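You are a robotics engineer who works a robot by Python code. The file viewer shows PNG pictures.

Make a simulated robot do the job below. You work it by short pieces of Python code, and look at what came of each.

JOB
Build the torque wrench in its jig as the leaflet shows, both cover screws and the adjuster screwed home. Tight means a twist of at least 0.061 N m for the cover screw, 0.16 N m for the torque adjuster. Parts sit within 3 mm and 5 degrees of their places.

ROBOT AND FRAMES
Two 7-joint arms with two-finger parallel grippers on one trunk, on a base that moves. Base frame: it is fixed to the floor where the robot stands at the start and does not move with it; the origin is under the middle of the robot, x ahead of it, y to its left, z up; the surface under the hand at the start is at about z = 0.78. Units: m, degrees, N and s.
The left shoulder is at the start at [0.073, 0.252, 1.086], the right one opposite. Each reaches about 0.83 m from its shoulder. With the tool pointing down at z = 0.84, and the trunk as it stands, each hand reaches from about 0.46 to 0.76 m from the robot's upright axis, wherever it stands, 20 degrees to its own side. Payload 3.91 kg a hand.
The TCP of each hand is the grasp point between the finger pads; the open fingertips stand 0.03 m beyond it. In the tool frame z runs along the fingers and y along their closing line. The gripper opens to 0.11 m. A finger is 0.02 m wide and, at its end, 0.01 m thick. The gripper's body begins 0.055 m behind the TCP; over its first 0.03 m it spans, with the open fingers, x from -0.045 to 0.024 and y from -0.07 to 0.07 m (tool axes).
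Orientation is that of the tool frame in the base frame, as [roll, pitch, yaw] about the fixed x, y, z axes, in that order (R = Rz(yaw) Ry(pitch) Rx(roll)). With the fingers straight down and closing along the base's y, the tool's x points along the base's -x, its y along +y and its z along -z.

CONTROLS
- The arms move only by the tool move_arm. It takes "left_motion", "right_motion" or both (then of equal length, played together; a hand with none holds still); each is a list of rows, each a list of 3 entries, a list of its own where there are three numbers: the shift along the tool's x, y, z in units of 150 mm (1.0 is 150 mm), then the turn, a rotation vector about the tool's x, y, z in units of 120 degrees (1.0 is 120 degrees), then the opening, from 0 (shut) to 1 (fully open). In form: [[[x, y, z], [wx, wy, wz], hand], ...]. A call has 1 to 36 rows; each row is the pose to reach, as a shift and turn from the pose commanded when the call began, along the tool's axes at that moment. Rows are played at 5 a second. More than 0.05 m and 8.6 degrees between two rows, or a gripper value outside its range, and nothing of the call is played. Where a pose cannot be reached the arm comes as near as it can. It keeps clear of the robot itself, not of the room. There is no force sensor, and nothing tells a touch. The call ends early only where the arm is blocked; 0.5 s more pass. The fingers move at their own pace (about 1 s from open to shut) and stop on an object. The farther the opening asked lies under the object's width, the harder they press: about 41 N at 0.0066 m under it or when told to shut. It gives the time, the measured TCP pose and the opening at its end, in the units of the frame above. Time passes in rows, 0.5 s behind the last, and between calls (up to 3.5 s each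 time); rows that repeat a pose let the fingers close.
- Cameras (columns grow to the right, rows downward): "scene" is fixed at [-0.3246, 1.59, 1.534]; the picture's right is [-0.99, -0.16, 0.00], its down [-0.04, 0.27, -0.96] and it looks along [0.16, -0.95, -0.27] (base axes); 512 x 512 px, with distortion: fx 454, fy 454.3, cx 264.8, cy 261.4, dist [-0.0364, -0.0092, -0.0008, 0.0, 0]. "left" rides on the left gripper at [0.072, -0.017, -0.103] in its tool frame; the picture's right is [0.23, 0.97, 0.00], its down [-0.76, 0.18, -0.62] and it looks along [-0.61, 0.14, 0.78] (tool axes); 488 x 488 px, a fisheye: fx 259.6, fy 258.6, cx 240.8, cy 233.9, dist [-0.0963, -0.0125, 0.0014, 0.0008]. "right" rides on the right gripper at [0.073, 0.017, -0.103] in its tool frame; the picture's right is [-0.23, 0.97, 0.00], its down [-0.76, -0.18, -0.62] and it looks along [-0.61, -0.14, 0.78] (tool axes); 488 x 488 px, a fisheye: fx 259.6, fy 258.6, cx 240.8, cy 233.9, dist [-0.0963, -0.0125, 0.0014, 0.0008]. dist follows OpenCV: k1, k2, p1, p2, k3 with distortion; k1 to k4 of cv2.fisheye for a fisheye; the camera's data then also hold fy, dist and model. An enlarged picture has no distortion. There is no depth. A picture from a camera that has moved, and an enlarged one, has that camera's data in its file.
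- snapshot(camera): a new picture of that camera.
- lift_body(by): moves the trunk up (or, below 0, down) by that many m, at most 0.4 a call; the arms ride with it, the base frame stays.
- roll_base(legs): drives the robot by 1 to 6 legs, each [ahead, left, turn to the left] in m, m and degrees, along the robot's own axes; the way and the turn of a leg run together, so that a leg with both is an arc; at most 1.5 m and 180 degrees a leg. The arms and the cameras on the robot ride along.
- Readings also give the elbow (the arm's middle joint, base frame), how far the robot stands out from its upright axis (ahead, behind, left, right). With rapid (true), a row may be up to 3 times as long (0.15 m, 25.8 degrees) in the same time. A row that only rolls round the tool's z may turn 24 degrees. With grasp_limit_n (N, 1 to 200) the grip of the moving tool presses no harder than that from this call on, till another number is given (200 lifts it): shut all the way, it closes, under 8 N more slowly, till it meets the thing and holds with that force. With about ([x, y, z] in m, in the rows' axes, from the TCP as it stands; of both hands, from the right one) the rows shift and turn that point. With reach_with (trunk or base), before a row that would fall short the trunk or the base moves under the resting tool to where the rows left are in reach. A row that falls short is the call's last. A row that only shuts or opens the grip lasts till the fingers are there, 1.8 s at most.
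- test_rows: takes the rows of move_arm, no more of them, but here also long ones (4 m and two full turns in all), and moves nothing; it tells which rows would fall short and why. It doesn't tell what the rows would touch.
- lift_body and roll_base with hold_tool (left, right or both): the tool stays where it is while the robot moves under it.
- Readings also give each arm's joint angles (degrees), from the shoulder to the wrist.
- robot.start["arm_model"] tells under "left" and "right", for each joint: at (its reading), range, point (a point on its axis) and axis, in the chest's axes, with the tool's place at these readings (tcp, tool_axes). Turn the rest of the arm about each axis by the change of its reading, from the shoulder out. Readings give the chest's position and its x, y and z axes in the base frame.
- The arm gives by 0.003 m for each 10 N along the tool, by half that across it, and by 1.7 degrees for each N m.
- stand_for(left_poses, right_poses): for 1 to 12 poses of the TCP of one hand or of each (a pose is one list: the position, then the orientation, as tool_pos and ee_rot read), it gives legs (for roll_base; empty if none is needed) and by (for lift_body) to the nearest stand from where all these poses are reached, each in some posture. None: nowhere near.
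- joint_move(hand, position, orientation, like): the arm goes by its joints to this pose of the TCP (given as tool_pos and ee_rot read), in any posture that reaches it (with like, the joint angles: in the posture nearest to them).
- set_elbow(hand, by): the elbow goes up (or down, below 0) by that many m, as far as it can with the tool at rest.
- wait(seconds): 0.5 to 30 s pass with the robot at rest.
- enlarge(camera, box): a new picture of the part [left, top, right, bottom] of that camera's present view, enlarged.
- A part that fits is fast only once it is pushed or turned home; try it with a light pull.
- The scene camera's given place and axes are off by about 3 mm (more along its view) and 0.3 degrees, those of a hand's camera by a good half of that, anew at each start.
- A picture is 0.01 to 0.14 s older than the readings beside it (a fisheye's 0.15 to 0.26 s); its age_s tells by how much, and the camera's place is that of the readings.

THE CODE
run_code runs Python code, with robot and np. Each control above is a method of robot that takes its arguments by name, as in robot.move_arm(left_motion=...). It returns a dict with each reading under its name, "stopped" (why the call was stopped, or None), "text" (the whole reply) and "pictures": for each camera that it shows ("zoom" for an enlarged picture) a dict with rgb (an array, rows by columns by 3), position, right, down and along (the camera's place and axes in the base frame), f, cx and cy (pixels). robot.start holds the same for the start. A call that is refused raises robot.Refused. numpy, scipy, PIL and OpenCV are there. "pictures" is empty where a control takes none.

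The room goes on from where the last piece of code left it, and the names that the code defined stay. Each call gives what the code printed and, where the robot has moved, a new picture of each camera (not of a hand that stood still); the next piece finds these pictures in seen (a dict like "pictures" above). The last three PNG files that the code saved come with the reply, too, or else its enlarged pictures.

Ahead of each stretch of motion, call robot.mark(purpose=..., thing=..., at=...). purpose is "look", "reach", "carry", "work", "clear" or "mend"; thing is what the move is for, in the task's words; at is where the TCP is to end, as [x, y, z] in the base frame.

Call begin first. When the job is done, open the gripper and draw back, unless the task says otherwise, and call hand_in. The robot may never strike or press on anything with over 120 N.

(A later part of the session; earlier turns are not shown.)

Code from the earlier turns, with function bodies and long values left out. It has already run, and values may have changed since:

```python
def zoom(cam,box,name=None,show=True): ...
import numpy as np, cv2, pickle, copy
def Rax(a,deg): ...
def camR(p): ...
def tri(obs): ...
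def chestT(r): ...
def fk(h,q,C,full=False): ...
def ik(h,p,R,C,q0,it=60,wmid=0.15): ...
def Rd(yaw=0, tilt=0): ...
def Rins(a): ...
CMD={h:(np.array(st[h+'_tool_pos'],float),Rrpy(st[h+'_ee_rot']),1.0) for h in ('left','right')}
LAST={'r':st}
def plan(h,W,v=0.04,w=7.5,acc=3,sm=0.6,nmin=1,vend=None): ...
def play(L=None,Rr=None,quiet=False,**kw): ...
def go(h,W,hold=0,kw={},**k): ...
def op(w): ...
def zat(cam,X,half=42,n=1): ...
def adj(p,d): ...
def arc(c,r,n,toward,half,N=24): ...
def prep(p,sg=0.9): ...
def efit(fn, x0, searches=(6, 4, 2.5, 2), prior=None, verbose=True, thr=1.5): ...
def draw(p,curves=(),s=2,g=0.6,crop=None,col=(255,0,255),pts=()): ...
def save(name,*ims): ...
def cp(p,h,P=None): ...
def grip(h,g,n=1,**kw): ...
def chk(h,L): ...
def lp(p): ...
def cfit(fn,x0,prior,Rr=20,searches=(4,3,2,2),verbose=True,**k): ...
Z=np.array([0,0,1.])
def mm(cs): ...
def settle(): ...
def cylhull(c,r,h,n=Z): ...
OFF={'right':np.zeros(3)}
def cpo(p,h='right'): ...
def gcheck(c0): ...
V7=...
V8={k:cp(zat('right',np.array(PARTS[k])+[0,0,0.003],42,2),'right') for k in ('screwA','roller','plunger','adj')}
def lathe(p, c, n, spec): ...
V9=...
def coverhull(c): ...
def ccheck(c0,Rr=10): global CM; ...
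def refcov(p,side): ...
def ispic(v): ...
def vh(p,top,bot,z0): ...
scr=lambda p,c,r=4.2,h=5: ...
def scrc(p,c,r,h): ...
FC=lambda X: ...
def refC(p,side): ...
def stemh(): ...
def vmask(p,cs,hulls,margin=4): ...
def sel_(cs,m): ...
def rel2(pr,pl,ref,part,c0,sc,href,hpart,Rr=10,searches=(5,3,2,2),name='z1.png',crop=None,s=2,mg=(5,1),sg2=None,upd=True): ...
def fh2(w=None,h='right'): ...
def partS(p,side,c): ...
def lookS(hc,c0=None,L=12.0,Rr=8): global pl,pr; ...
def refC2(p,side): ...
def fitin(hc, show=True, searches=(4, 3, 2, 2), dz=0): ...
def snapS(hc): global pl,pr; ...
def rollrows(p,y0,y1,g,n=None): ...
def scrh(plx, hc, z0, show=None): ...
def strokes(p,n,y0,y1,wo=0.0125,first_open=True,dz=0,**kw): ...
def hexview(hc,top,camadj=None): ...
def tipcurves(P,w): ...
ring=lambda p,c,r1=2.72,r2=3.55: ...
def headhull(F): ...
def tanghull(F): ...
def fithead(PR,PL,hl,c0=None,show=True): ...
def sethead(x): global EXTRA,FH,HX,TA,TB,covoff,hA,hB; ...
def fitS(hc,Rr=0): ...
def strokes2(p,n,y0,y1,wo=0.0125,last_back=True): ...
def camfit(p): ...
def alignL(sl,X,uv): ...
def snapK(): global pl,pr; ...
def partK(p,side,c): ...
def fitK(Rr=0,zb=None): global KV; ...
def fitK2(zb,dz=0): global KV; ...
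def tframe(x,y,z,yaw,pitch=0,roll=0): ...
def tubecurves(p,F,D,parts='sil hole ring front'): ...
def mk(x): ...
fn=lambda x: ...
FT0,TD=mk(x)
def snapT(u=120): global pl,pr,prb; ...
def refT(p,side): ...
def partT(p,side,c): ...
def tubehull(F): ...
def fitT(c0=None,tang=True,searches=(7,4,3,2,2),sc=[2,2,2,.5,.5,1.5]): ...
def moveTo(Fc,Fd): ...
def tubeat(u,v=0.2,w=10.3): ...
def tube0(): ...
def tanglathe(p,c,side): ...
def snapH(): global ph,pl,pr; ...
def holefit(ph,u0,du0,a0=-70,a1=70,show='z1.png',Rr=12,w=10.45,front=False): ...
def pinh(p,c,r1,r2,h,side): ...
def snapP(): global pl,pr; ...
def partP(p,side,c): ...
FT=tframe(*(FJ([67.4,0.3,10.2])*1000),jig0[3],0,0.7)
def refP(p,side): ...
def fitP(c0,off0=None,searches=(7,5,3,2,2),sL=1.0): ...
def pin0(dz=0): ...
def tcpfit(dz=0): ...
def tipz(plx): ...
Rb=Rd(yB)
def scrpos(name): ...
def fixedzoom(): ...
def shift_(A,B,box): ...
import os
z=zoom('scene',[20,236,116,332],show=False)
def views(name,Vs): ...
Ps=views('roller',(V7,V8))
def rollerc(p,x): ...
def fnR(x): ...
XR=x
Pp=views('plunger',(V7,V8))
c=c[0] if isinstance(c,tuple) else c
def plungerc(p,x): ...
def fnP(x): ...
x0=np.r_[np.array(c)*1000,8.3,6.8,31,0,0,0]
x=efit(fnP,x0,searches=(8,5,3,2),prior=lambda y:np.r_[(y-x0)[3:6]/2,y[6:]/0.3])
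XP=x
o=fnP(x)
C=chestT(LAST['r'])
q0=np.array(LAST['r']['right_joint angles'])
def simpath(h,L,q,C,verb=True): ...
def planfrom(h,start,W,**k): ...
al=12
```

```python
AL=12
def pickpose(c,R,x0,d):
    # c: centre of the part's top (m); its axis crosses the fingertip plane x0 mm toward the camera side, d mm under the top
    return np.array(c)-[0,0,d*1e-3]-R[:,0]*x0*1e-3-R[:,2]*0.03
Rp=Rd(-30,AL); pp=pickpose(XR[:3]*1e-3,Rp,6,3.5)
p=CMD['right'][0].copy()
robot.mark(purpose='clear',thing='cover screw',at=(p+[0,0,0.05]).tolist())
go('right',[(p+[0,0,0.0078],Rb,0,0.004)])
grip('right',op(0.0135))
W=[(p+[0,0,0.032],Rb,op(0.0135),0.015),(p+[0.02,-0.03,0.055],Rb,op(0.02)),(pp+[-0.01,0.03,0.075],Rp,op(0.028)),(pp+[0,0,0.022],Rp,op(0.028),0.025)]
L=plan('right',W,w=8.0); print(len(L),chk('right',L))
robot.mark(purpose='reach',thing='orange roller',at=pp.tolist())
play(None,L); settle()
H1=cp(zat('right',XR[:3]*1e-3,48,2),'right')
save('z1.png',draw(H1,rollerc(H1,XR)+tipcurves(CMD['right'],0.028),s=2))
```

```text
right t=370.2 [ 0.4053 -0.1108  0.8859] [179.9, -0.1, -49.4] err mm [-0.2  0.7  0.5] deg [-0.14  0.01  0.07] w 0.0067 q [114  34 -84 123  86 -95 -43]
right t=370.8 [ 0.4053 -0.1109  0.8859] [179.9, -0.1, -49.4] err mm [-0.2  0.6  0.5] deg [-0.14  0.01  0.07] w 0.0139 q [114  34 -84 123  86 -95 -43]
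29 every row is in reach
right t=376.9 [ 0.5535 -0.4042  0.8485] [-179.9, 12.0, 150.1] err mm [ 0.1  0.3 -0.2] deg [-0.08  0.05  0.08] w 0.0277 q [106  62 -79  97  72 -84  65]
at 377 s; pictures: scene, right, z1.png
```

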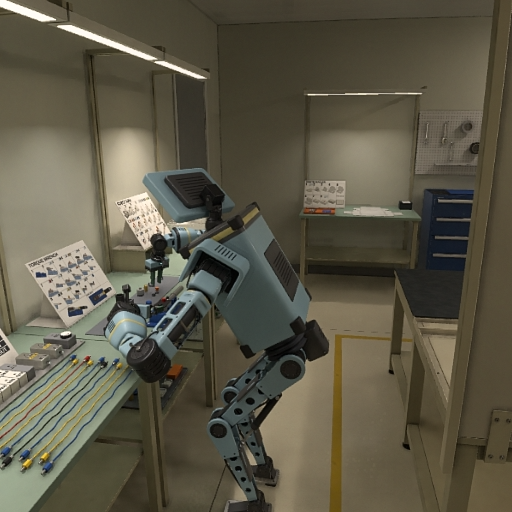

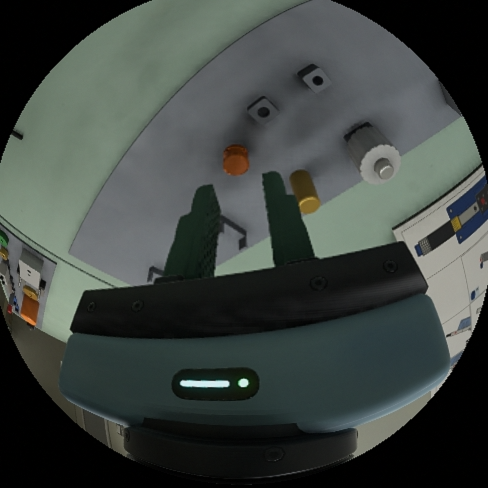

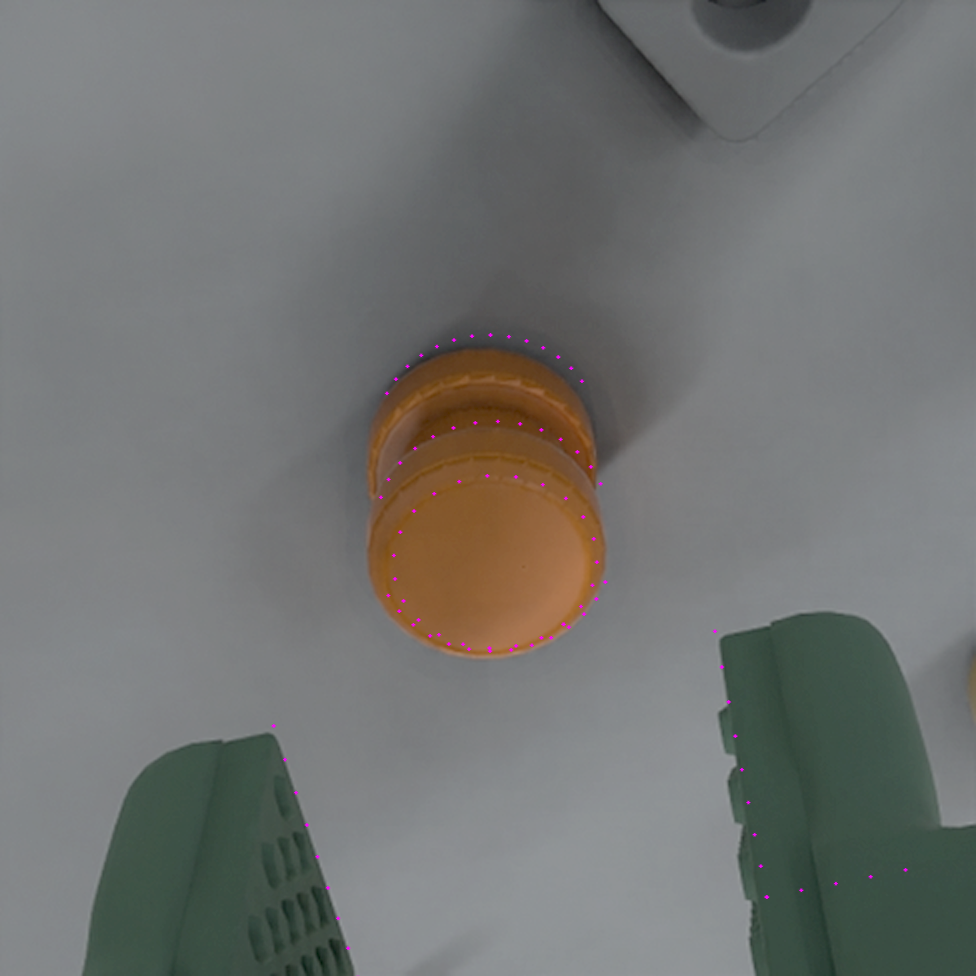

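```python
V11={'roller':H1,'plunger':cp(zat('right',XP[:3]*1e-3-[0,0,0.015],42,2),'right'),'adj':cp(zat('right',[0.605,-0.324,0.805],52,2),'right')}
def rollerc2(p,c,n=Z,R=8.25,rf=7.14):
    return lathe(p,c,n,[('full',0,rf),('far',1.0,R-0.05,80),('near',4.6,R,70),('near',15.0,R,60)])
PsR=[H1]+Ps
def fnR(x): return [(p if i==0 else adj(p,np.r_[x[1+3*i:4+3*i],0,0,0]),rollerc2(p,x[:3],Z,x[3],x[3]-1.1)) for i,p in enumerate(PsR)]
x0=np.r_[XR[:3]+[0,0,0],8.25,np.zeros(6)]
x=cfit(fnR,x0,lambda y:np.r_[(y-x0)[3]/0.2,y[4:]/0.5],Rr=8,searches=(3,2,2)); XR2=x
o=fnR(x); save('z1.png',*[draw(p,cs,s=3,crop=(x[:3]*1e-3-[0,0,0.006],105)) for p,cs in o])
mouthL=lp(zat('left',FT([190,0,0]),41,3)); 
save('z2.png',draw(mouthL,tubecurves(mouthL,FT,TD,'sil2 rear ring'),s=2),draw(V11['adj'],s=2))
```

```text
shifts [array([-3.,  3.]), array([-1.,  0.]), array([0., 1.])]
fit [ 553.67 -405.3   799.6     8.26    0.44    0.14   -0.12   -0.13   -0.39   -0.49] 
 sd [0.22 0.21 0.42 0.04 0.31 0.4  0.41 0.22 0.31 0.53] medres 0.20
at 377 s; pictures: z1.png, z2.png
```

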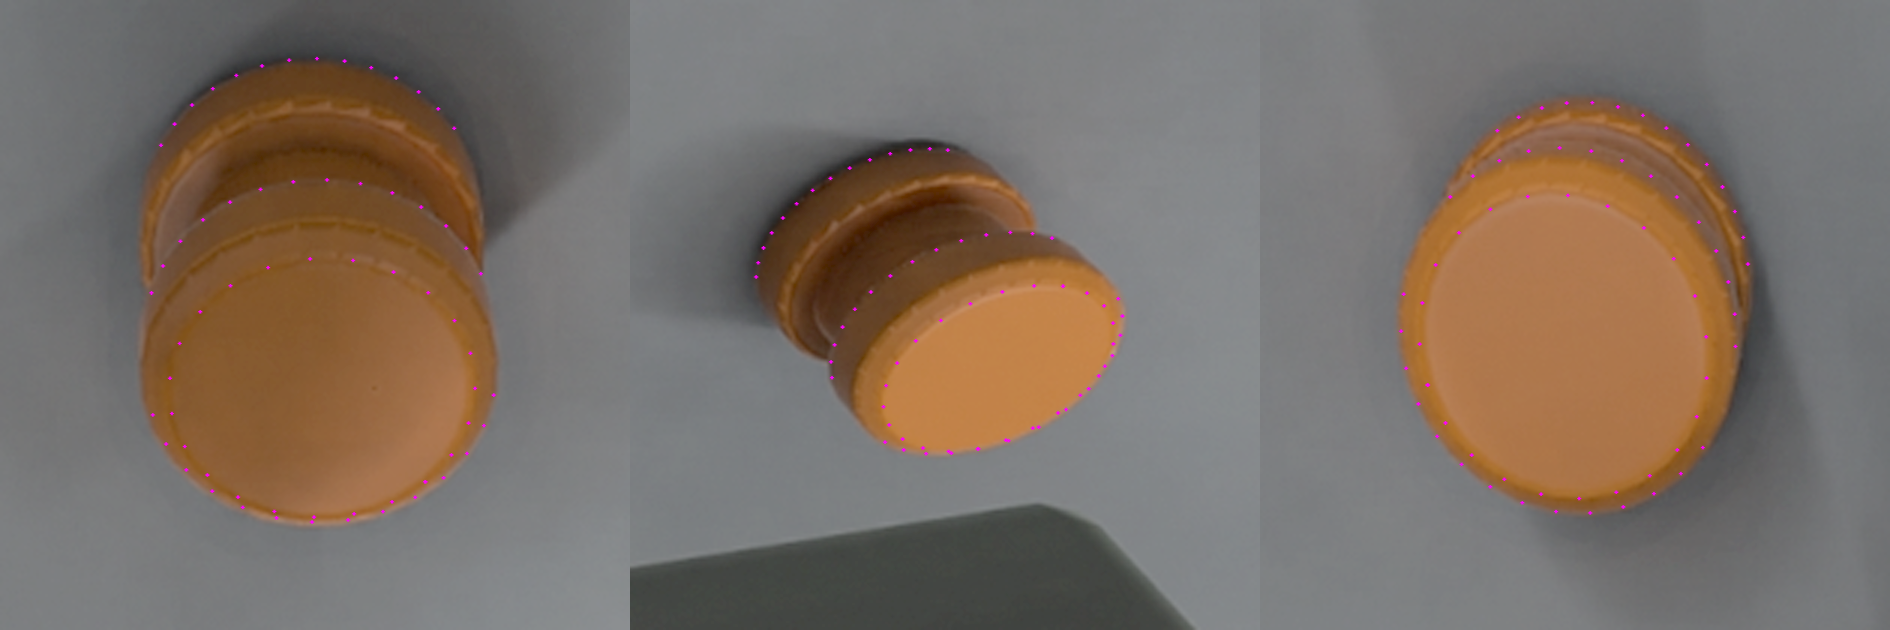

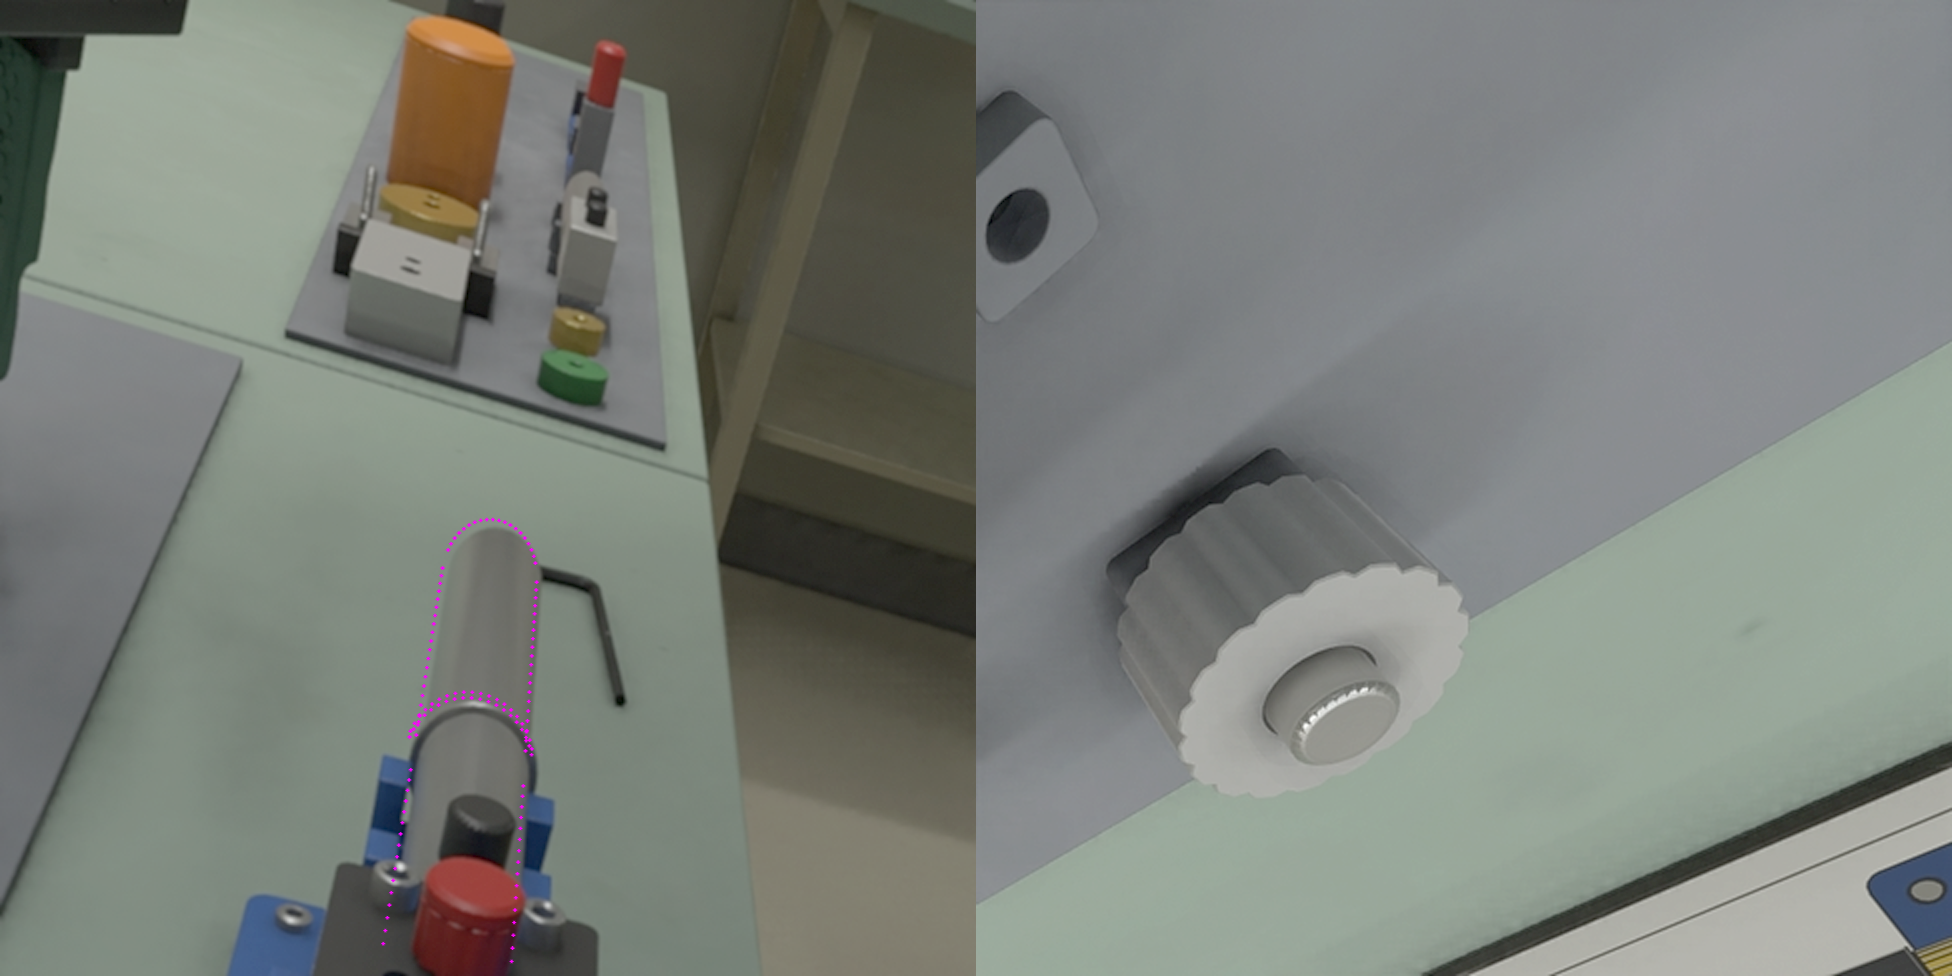

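```python
pp=pickpose(XR2[:3]*1e-3,Rp,6,3.8)
robot.mark(purpose='reach',thing='orange roller',at=pp.tolist())
go('right',[(pp+[0,0,0.008],Rp,op(0.024),0.008),(pp,Rp,op(0.022),0.004)],sm=0.3)
grip('right',0,grasp_limit_n=20); settle()
Hg=cp(zat('right',XR2[:3]*1e-3,41,3),'right')
def fn(x): return [(Hg,lathe(Hg,x[:3],Z,[('near',4.6,8.25,45),('near',15,8.25,55),('full',0,7.14)]))]
x=efit(fn,XR2[:3],searches=(5,3,2),prior=lambda y:(y-XR2[:3])/[1,1,0.4])
print('in tool',Rp.T@(x*1e-3-pp)*1000,'want',Rp.T@(XR2[:3]*1e-3-pp)*1000); XRg=x
save('z1.png',draw(Hg,s=2),draw(Hg,fn(x)[0][1]+tipcurves(CMD['right'],0.0155),s=2))
```

```text
right t=379.2 [ 0.552  -0.4055  0.826 ] [-179.8, 12.0, 150.1] err mm [-1.3 -0.4 -0.4] deg [-0.17  0.1   0.06] w 0.0226 q [104  62 -81  96  71 -80  65]
right t=380.1 [ 0.5521 -0.4054  0.8261] [-179.8, 12.0, 150.1] err mm [-1.2 -0.3 -0.3] deg [-0.17  0.1   0.06] w 0.0155 q [104  62 -81  96  71 -80  65]
fit [ 553.85 -405.58  799.64] 
 sd [0.17 0.16 0.29] medres 0.06
in tool [ 4.9122 -0.155  26.2993] want [ 5.2099 -0.     26.283 ]
at 381 s; pictures: scene, right, z1.png
```

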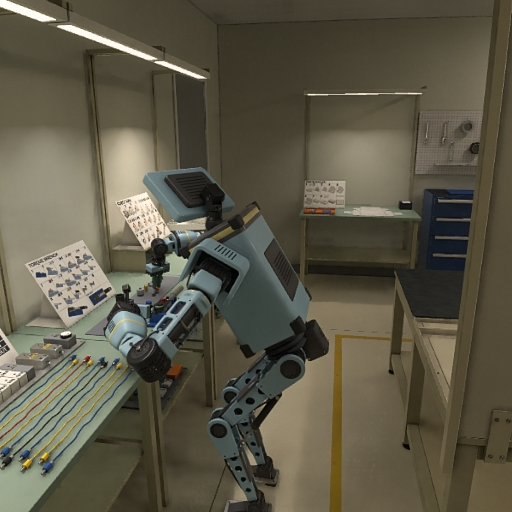

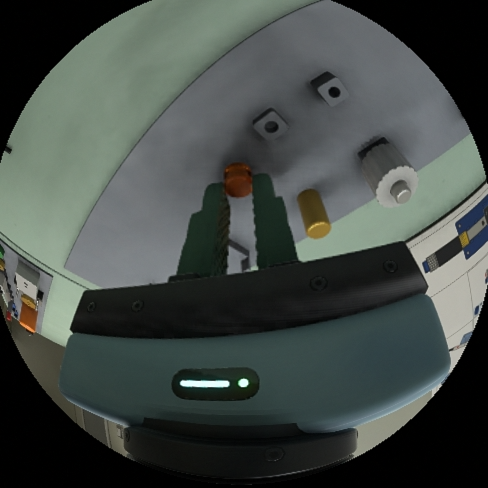

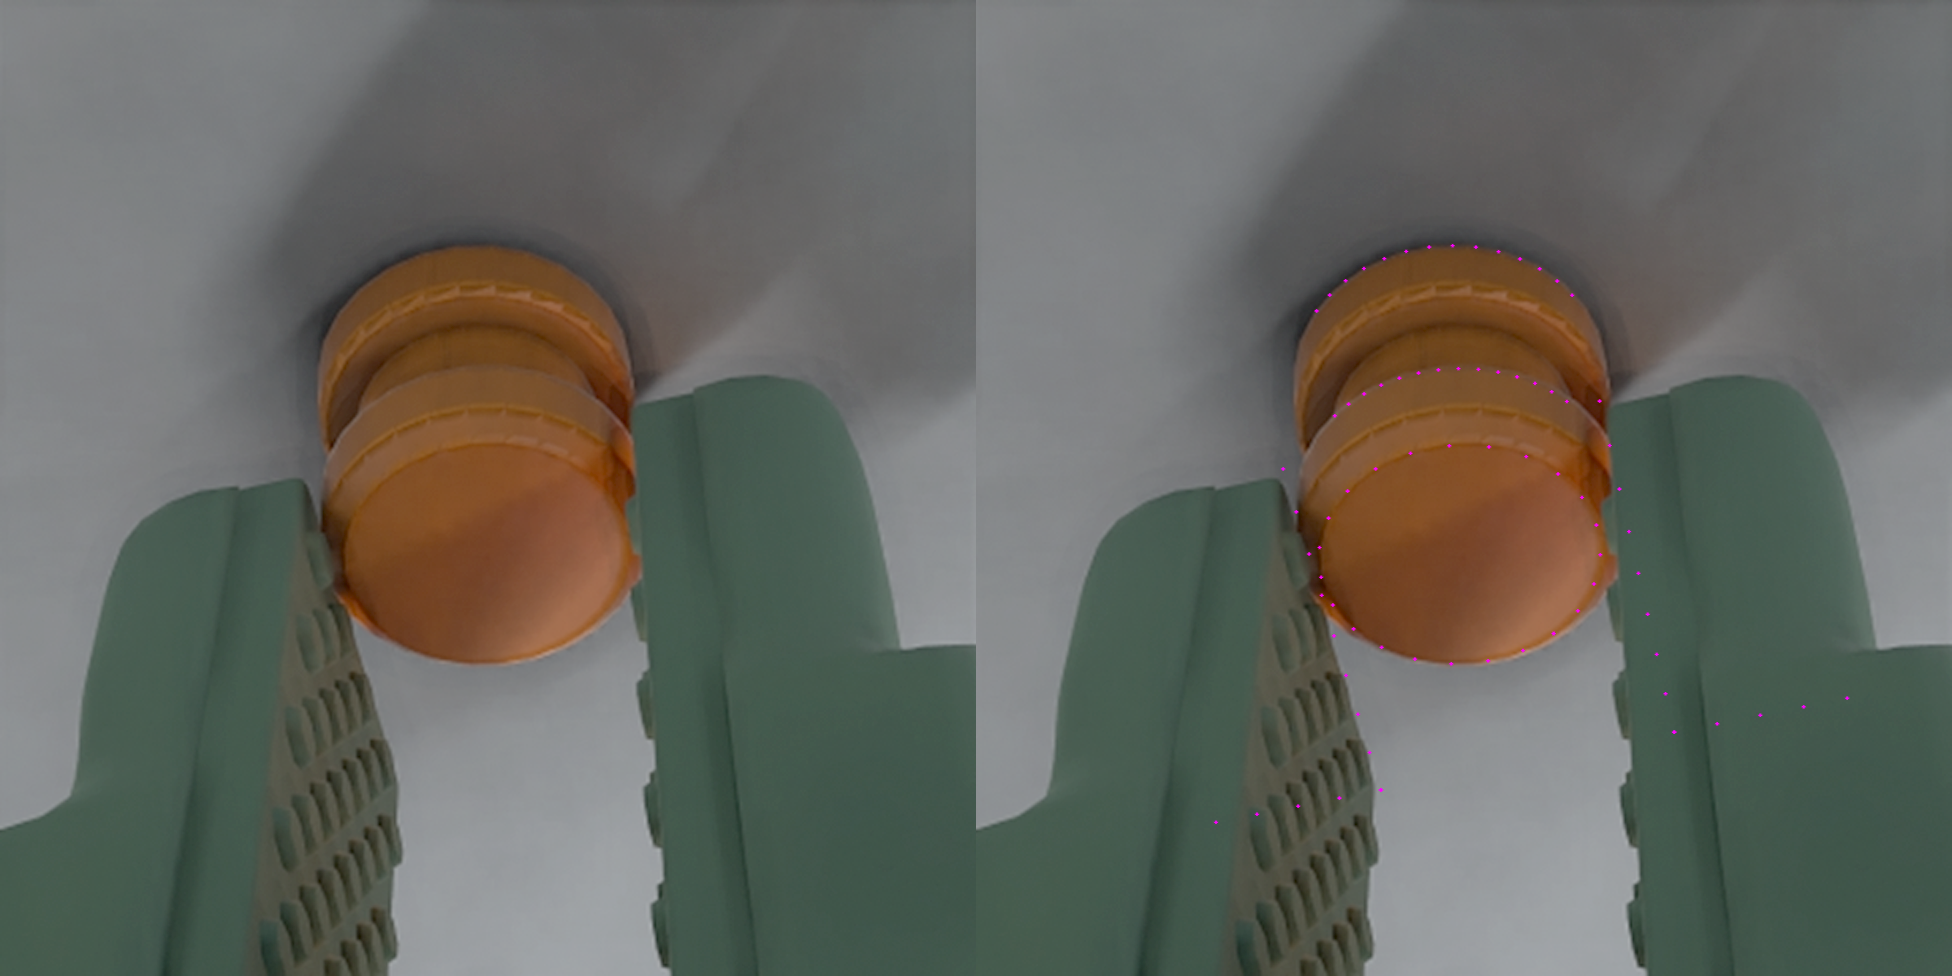

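```python
INH={'c':Rp.T@(XRg*1e-3-pp),'a':Rp.T@np.array([0,0,-1.]),'L':16.0}   # rear face centre and forward axis, in the tool frame
MOUTH=FT([190.06,0,0])-OFF['right']; AX=-FT.R[:,0]
def Rin(al): return Rax(Z,0.38)@Rins(al)
def inspose(gap,R,mouth=None):
    m=MOUTH if mouth is None else mouth
    return m-AX*gap*1e-3-R@(INH['c']+INH['a']*INH['L']*1e-3)
Ri=Rin(AL); pi=inspose(12,Ri); print(pi,Ri@INH['a'])
W=[(pp+[0,0,0.035],Rp,0,0.015),(pi-AX*0.02+[0.01,0,0.008],Ri,0),(pi,Ri,0,0.012)]
L=plan('right',W,w=7.5); print(len(L),chk('right',L))
q=simpath('right',L,np.array(LAST['r']['right_joint angles']),chestT(LAST['r']))
# lowest point of the hand's body along the way
body=np.array([[x,y,z] for x in(-0.045,0.024) for y in(-0.07,0.07) for z in(-0.055,-0.085)]+[[0.09,0.017,-0.103],[-0.05,0,-0.15],[0.05,0,-0.15]])
print('lowest',min((p+body@R.T)[:,2].min() for p,R,g in L))
```

```text
[ 0.3931 -0.3642  0.8399] [-0.0066  1.      0.    ]
22 every row is in reach
  q [ 26.  57.   1.  93. 135. -88.  88.] minmargin 8 maxerr 0.0000 elbow [ 0.087 -0.533  0.907] wrist [ 0.394 -0.55   0.879] sum|dq| [ 88.  36.  84.  17. 104.  14.  23.]
lowest 0.8072988088737997
at 381 s; pictures: scene
```

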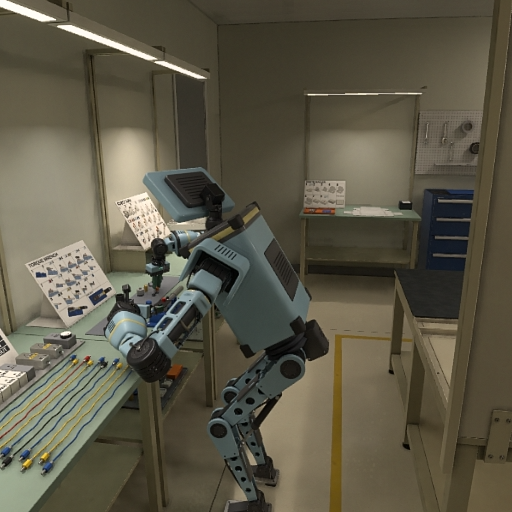

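```python
robot.mark(purpose='carry',thing='orange roller',at=inspose(-11,Ri).tolist())
play(None,L); settle(); print(LAST['r']['right_elbow'])
pr=zat('right',MOUTH-AX*0.012,52,3); pl=zat('left',MOUTH-AX*0.015,41,3)
a=cpo(pr); l=lp(pl)
cr=(CMD['right'][0]+OFF['right']+Ri@INH['c'])*1000
save('z1.png',draw(a,tubecurves(a,FT,TD,'sil2 rear')+rollerc2(a,cr,-Ri@INH['a']),s=2),draw(l,s=4,crop=(MOUTH-AX*0.015,120)))
```

```text
right t=385.3 [ 0.3928 -0.3631  0.8396] [-179.9, -78.1, 90.3] err mm [-0.3  1.1 -0.3] deg [0.1  0.02 0.02] w 0.0155 q [ 59  81 -57  93 164 -75  64]
[0.1254, -0.5742, 1.0247]
at 386 s; pictures: scene, right, z1.png
```

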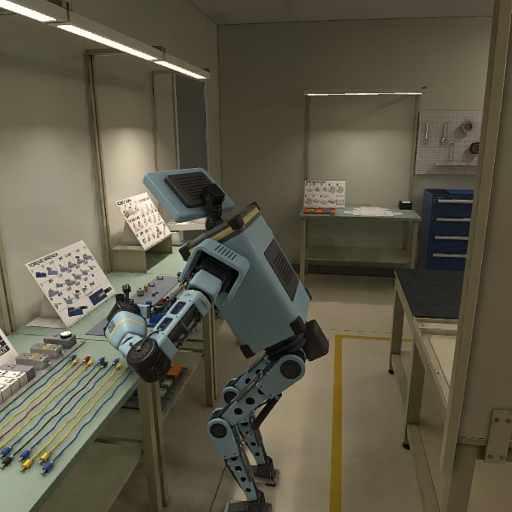

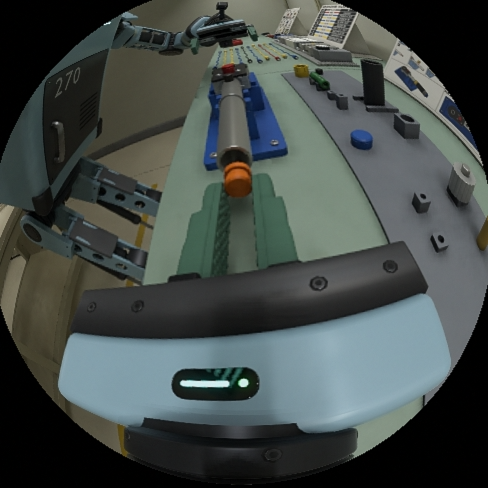

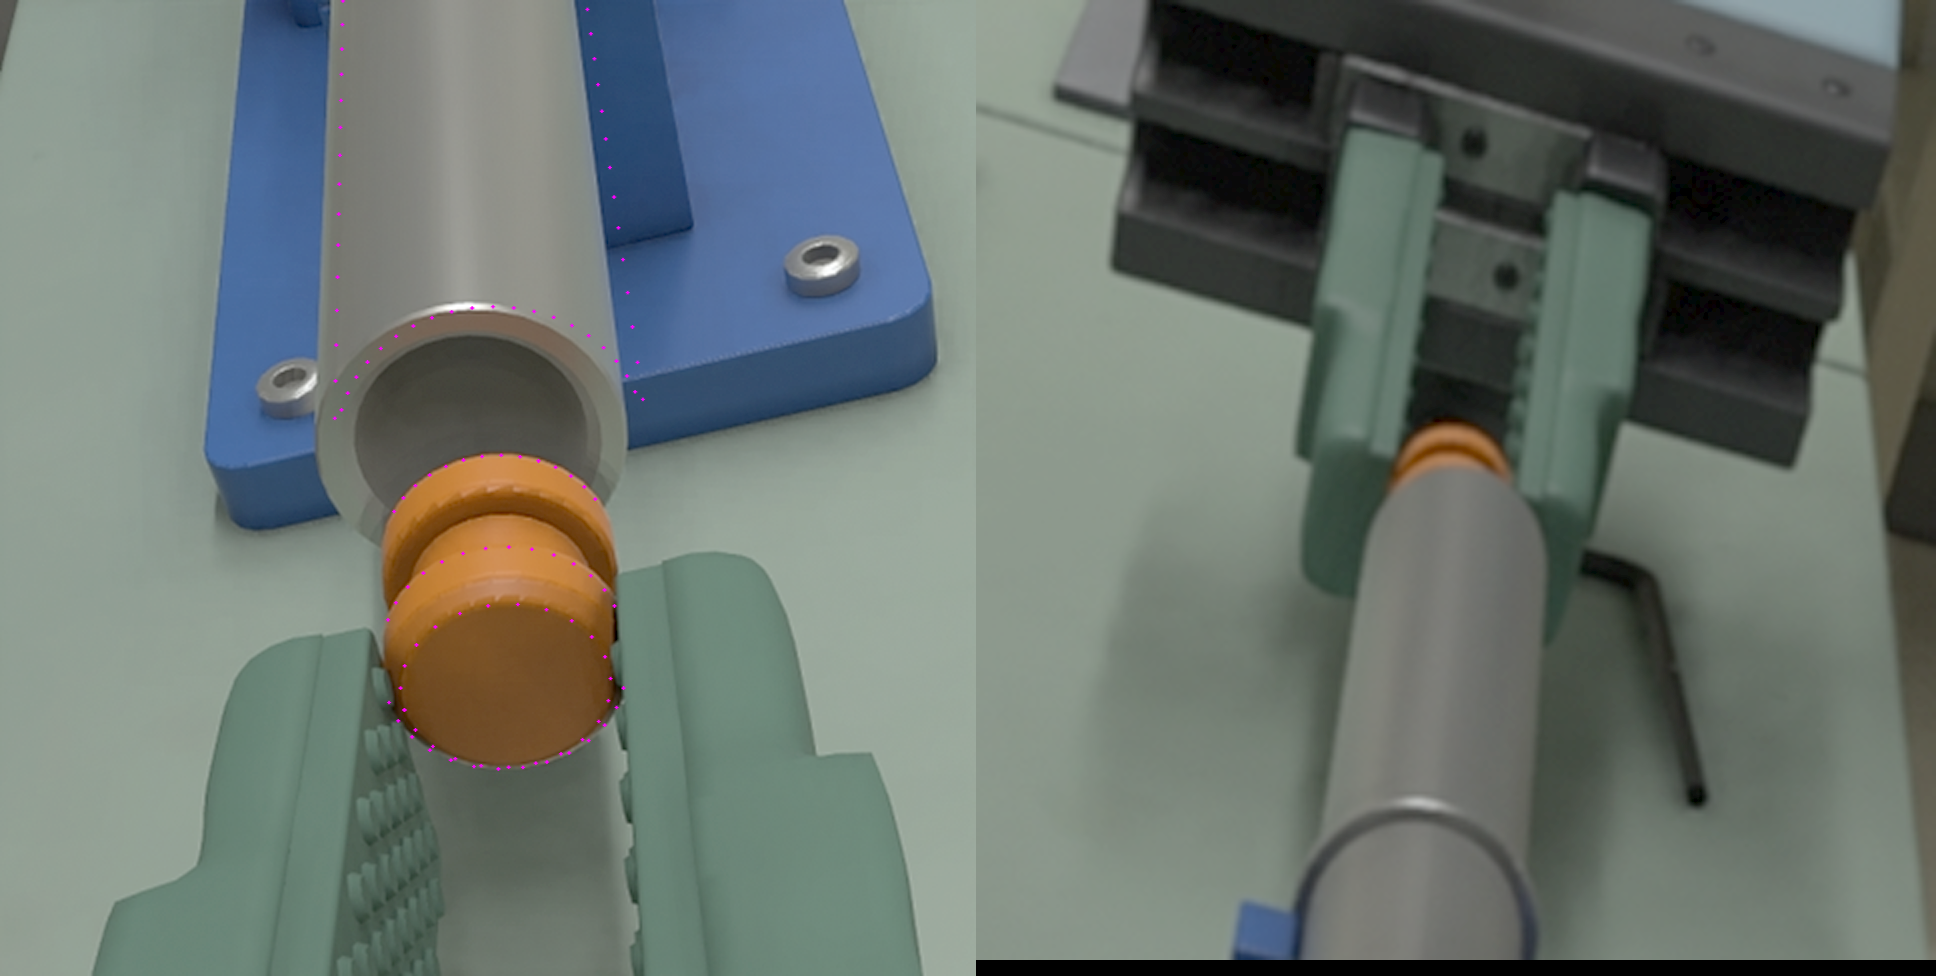

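```python
def axdir(yaw,pitch): return Rax(Z,yaw)@Rax([1,0,0],pitch)@np.array([0,1.,0])   # insertion direction
MD={'Rc':9.6,'Ri':8.7,'dc':1.0,'R':11.93}
def mouthc(p,side,m,ax,D=MD,long=60):
    n=-ax
    if side=='right':
        c=np.array(m,float)
        return lathe(p,m,n,[('full',0,D['Rc'],48),('sil',1,D['R'],long),('near',0.7,D['R'],65),('far',0.3,D['R']-0.1,80)])+mm([arc(c+ax*D['dc'],D['Ri'],n,-(p['position']*1000-c),115,30)])
    return lathe(p,m,n,[('near',0.7,D['R'],75),('sil',2,D['R'],long+30)])
def heldhull(cr,ax,r,L): return [cylhull(np.array(cr)*1e-3,r*1e-3,L*1e-3,-ax)]
def fitM(partc,r,L,m0=None,c0=None,Rr=12,searches=(4,3,2,2),hullL=True,free=False,long=60,sL=1.5):
    R=CMD['right'][1]; a0=cp(pr,'right'); l0=lp(pl); a0['_g']=prep(pr); l0['_g']=prep(pl)
    c0=(CMD['right'][0]+R@INH['c'])*1000 if c0 is None else c0; ax=R@INH['a']
    m0=MOUTH*1000 if m0 is None else m0
    l0=adj(l0,LADJ)
    hp=heldhull(c0,ax,r,L); ht=[cylhull(m0*1e-3,0.012,0.15,-AX)]; fg=[h-OFF['right'] for h in fh2()]
    def cur(p,side,x):
        D=dict(MD); 
        if free: D['Rc']=x[14]; D['Ri']=x[15]
        return mouthc(p,side,x[:3],axdir(*x[3:5]),D,long),partc(p,side,x[5:8],ax)
    x0=np.r_[m0,0.38,0,c0,np.zeros(6),MD['Rc'],MD['Ri']]
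    M={}
    for p,side in ((a0,'right'),(l0,'left')):
        mc,pc=cur(p,side,x0)
        M[side]=(vmask(p,mc,hp+fg if side=='right' else [],9),vmask(p,pc,fg if side=='right' else ht,2 if side=='right' else 3))
    def fn(x):
        o=[]
        for p,side in ((a0,'right'),(adj(l0,x[8:14]),'left')):
            for c,m in zip(cur(p,side,x),M[side]):
                if m: o.append((p,sel_(c,m)))
        return o
    Rt=R.T
    def prior(y):
        d=y-x0; return np.r_[d[:3]/2,d[3:5]/0.5,Rt@d[5:8]/[0.5,0.3,0.4],d[8:11]/sL,d[11:14]/0.1,d[14:]/0.5]
    x=cfit(fn,x0,prior,Rr=Rr,searches=searches,verbose=False) if Rr else efit(fn,x0,searches=searches,prior=prior,verbose=False)
    o=fn(x); cR=sum([c for p,c in o if p is a0],[]); cL=sum([c for p,c in o if p is not a0],[]); lL=adj(l0,x[8:14])
    save('z1.png',draw(a0,cR,s=2),draw(lL,cL,s=6,crop=(x[:3]*1e-3-AX*0.008,80)))
    front=x[5:8]+ax*L; at=axdir(*x[3:5]); d=x[:3]-front; gap=d@at; lat=d-at*gap
    print('mouth',x[:3].round(2),'yaw,pitch',x[3:5].round(2),'inhand',(Rt@(x[5:8]-CMD['right'][0]*1000)).round(2),'adjL',x[8:14].round(2),x[14:].round(2)); print('gap %.2f'%gap,'move sideways',lat.round(2))
    return x,gap,lat
LADJ=np.zeros(6); LADJ[:3]=camR(lp(pl)).T@(-OFF['right']*1000)
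def rollerp(p,side,c,ax):
    if side=='right': return rollerc2(p,c,-ax)
    return lathe(p,c,-ax,[('near',1.0,8.25,70),('near',11.4,8.25,70)])
x,gap,lat=fitM(rollerp,8.25,16,free=True)
```

```text
mouth [ 391.25 -310.45  839.89] yaw,pitch [ 0.19 -0.03] inhand [ 4.98 -0.06 26.49] adjL [ 0.2  -1.12 -0.67  0.06  0.02  0.02] [9.78 8.89]
gap 10.82 move sideways [-1.48 -0.    0.65]
at 386 s; pictures: z1.png
```

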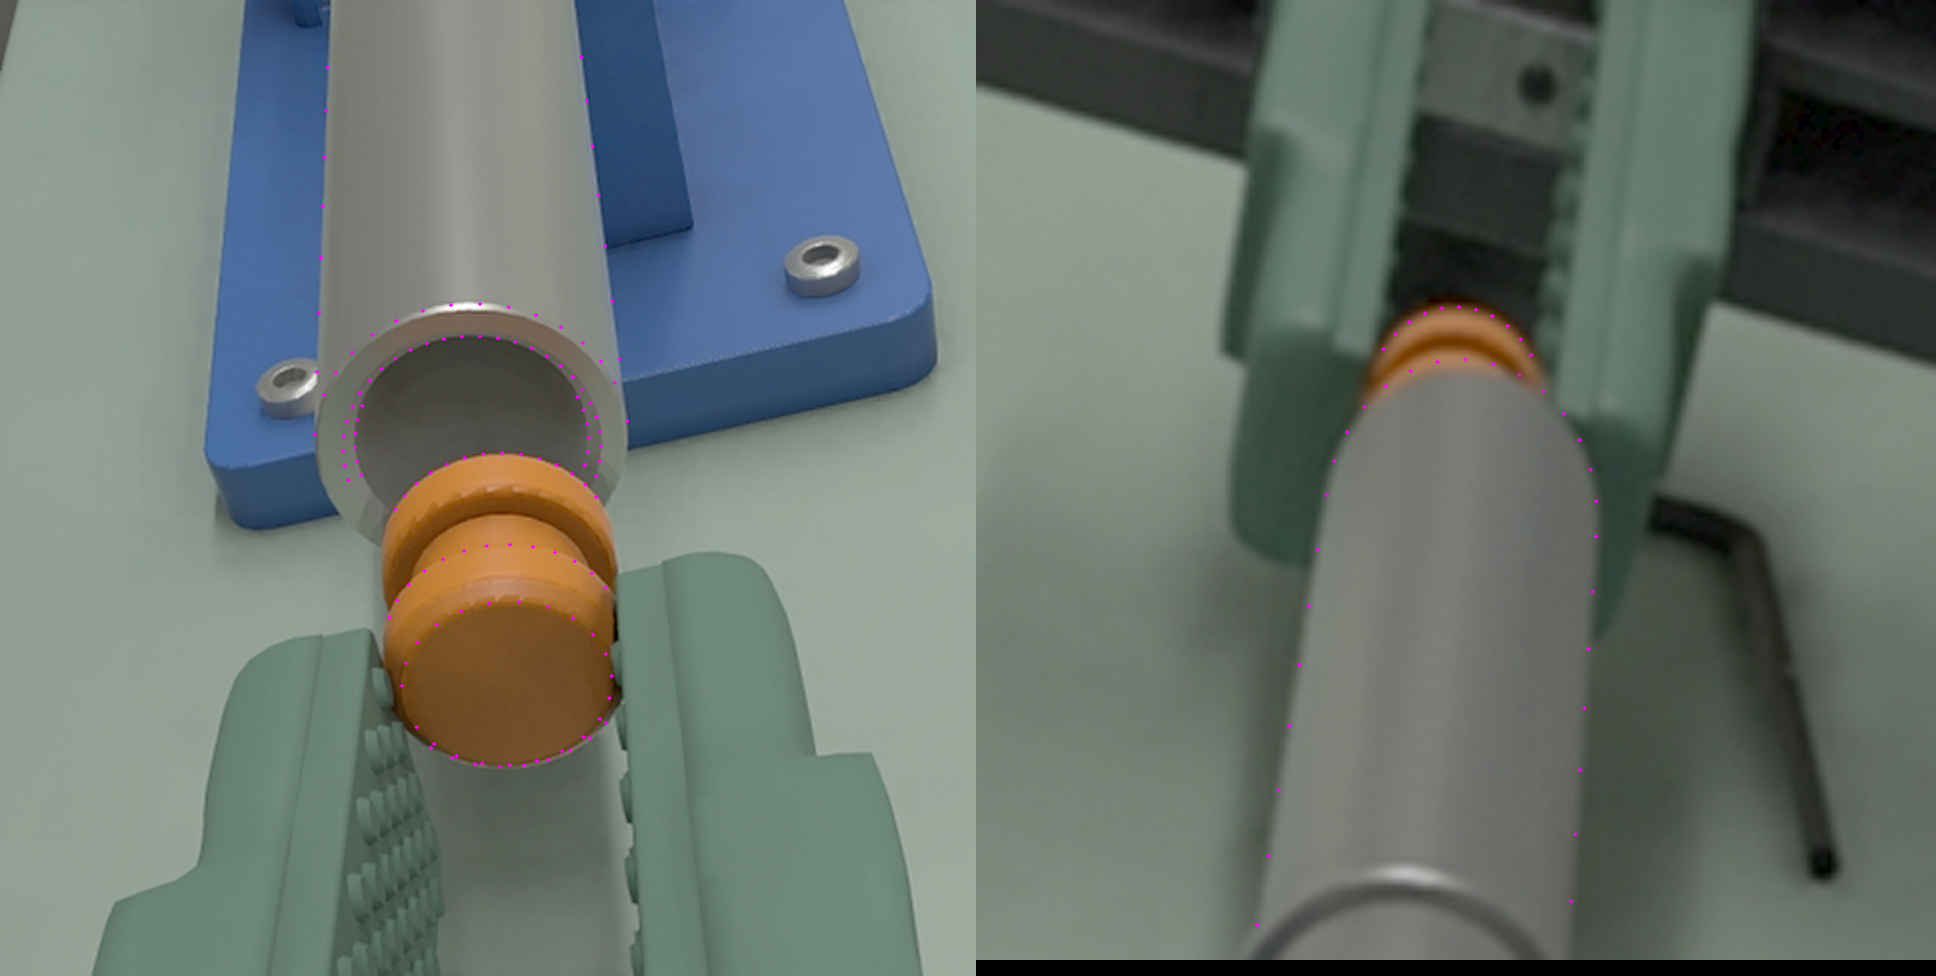

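```python
MD.update(Rc=9.8,Ri=8.88); MOUTH=x[:3]*1e-3; AX=axdir(0.2,0); LADJ=LADJ+x[8:14]
INH['c']=Ri.T@(x[5:8]*1e-3-CMD['right'][0])
def slide(depth,lat,gap,v=0.005,g=None,pre=4):
    p,R,g0=CMD['right']; l=np.array(lat)*1e-3
    W=[(p+l+AX*min(pre,max(gap-2,0.5))*1e-3,R,g,0.004),(p+l+AX*(gap+depth)*1e-3,R,g,v)]
    go('right',W,sm=0.3); settle()
slide(12.2,lat,gap)
pr=zat('right',MOUTH-AX*0.002,41,3); pl=zat('left',MOUTH-AX*0.005,41,3)
a=cp(pr,'right'); cr=(CMD['right'][0]+Ri@INH['c'])*1000
save('z1.png',draw(a,mouthc(a,'right',MOUTH*1000,AX)+rollerc2(a,cr,-Ri@INH['a']),s=2),draw(lp(pl),s=6,crop=(MOUTH-AX*0.008,80)))
```

```text
right t=387.6 [ 0.3909 -0.3415  0.8402] [-179.8, -78.2, 90.2] err mm [-0.7 -0.3 -0.3] deg [0.2  0.04 0.02] w 0.0155 q [ 58  80 -56  97 163 -70  65]
at 388 s; pictures: scene, right, z1.png
```

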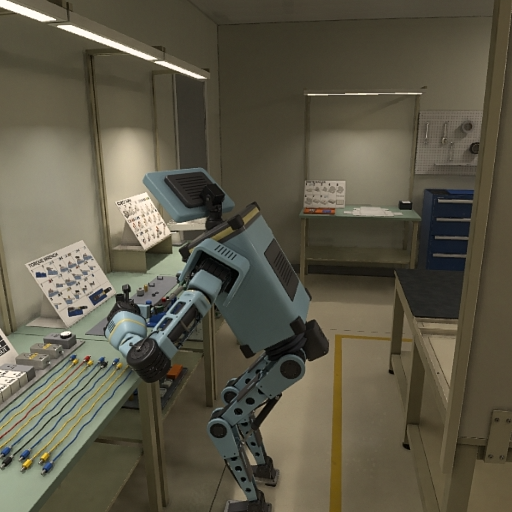

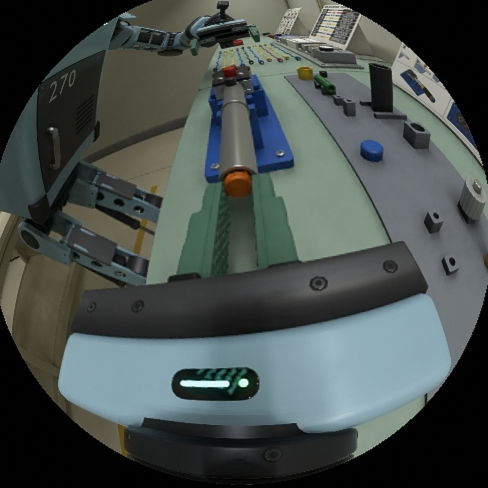

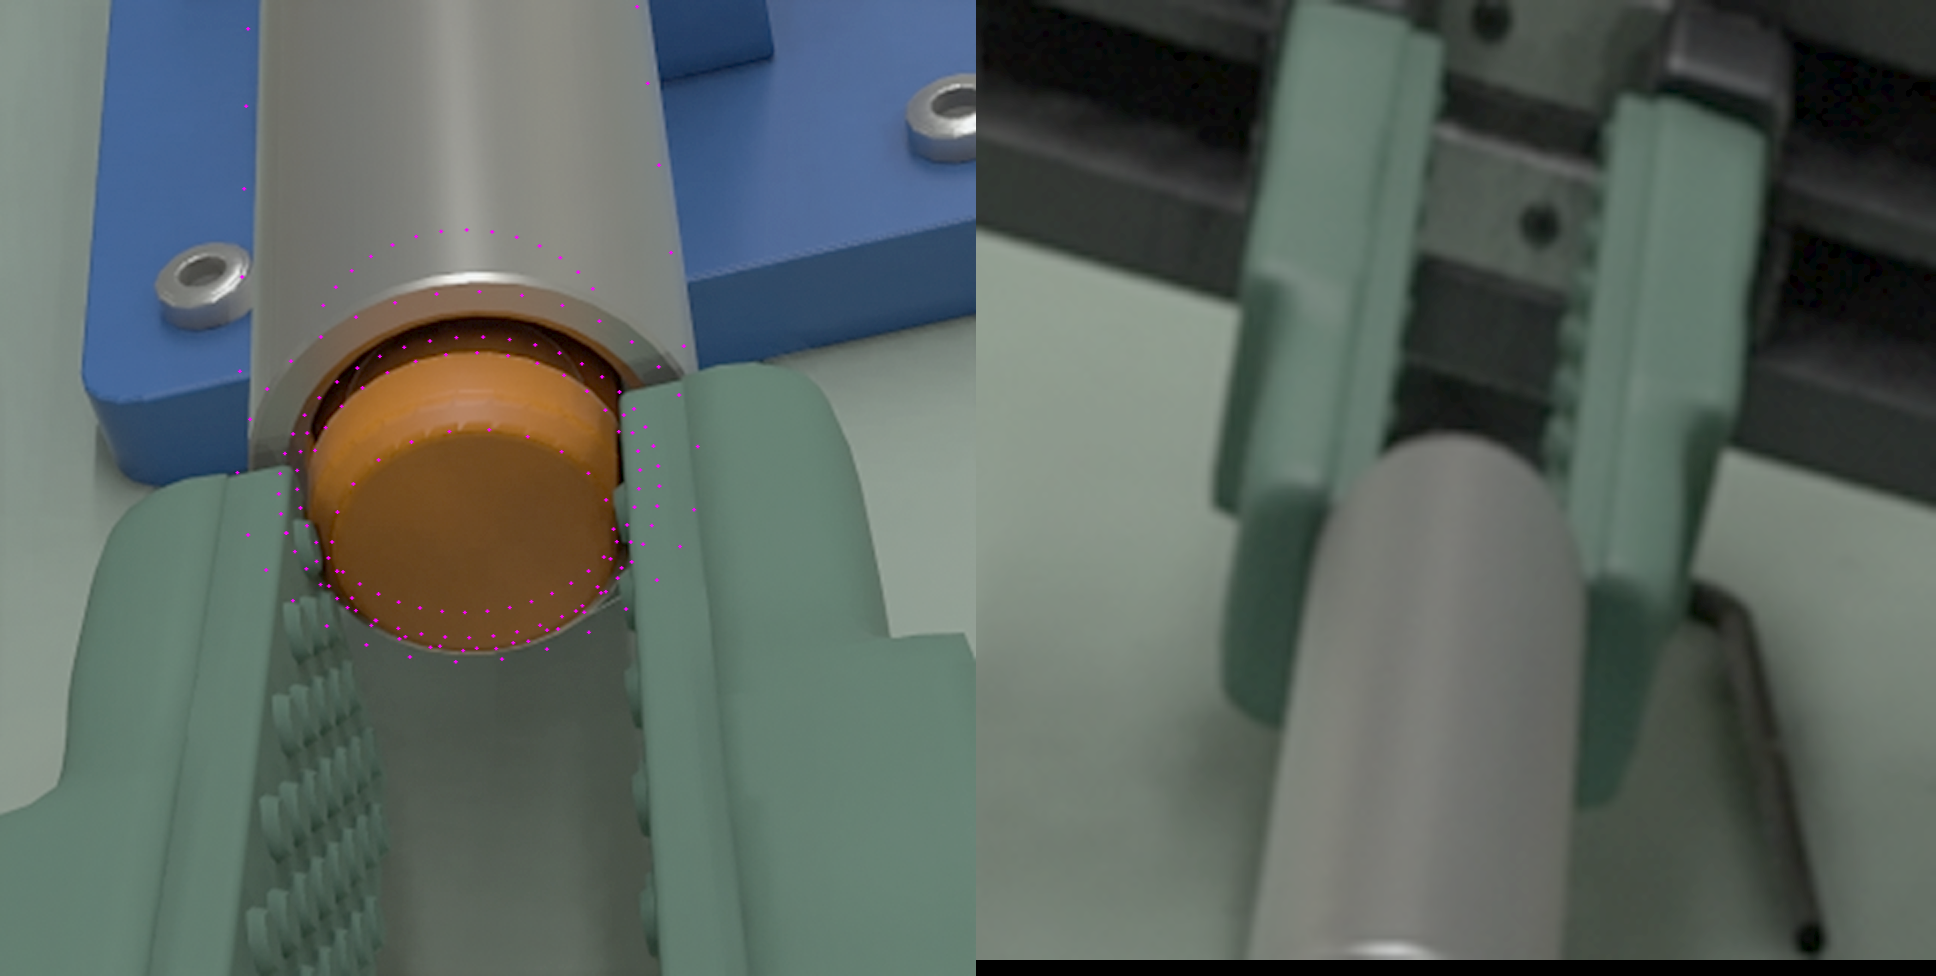

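```python
def fitMouthR(pic,hulls,m0=None,sg=[1,2,0.4],Rr=20,draw_=True):
    a=cp(pic,'right'); m0=MOUTH*1000 if m0 is None else m0
    M=vmask(a,mouthc(a,'right',m0,AX),hulls,12)
    fn=lambda x:[(a,sel_(mouthc(a,'right',x,AX),M))]
    x=cfit(fn,m0,lambda y:(y-m0)/sg,Rr=Rr,searches=(3,2,2),verbose=False)
    return x,a,fn(x)[0][1]
fg=[h-OFF['right'] for h in fh2()]
xm,a,cs=fitMouthR(pr,fg+heldhull(cr,AX,7.5,3))
print(xm, 'depth',((cr+AX*16)-xm)@AX)
def fn(x): 
    n=-(Rax([1,0,0],x[3])@AX); return [(a,lathe(a,x[:3],n,[('near',0,7.14,60),('far',0,7.14,50),('near',4.6,8.25,55)]))]
x0=np.r_[cr,0]; xr=efit(fn,x0,searches=(7,4,2),prior=lambda y:(y-x0)/[.3,.3,.5,8]); print(xr-x0)
save('z1.png',draw(a,cs+fn(xr)[0][1],s=4,crop=(MOUTH-AX*0.002,130)),draw(a,s=4,g=0.45,crop=(MOUTH-AX*0.002,115)))
```

```text
[ 391.8996 -309.0492  839.838 ] depth 10.800050706645989
fit [ 391.4  -314.43  839.97   -1.43] 
 sd [0.11 0.28 0.22 0.66] medres 0.06
[ 0.0843 -0.1825  0.0837 -1.4304]
at 388 s; pictures: z1.png
```

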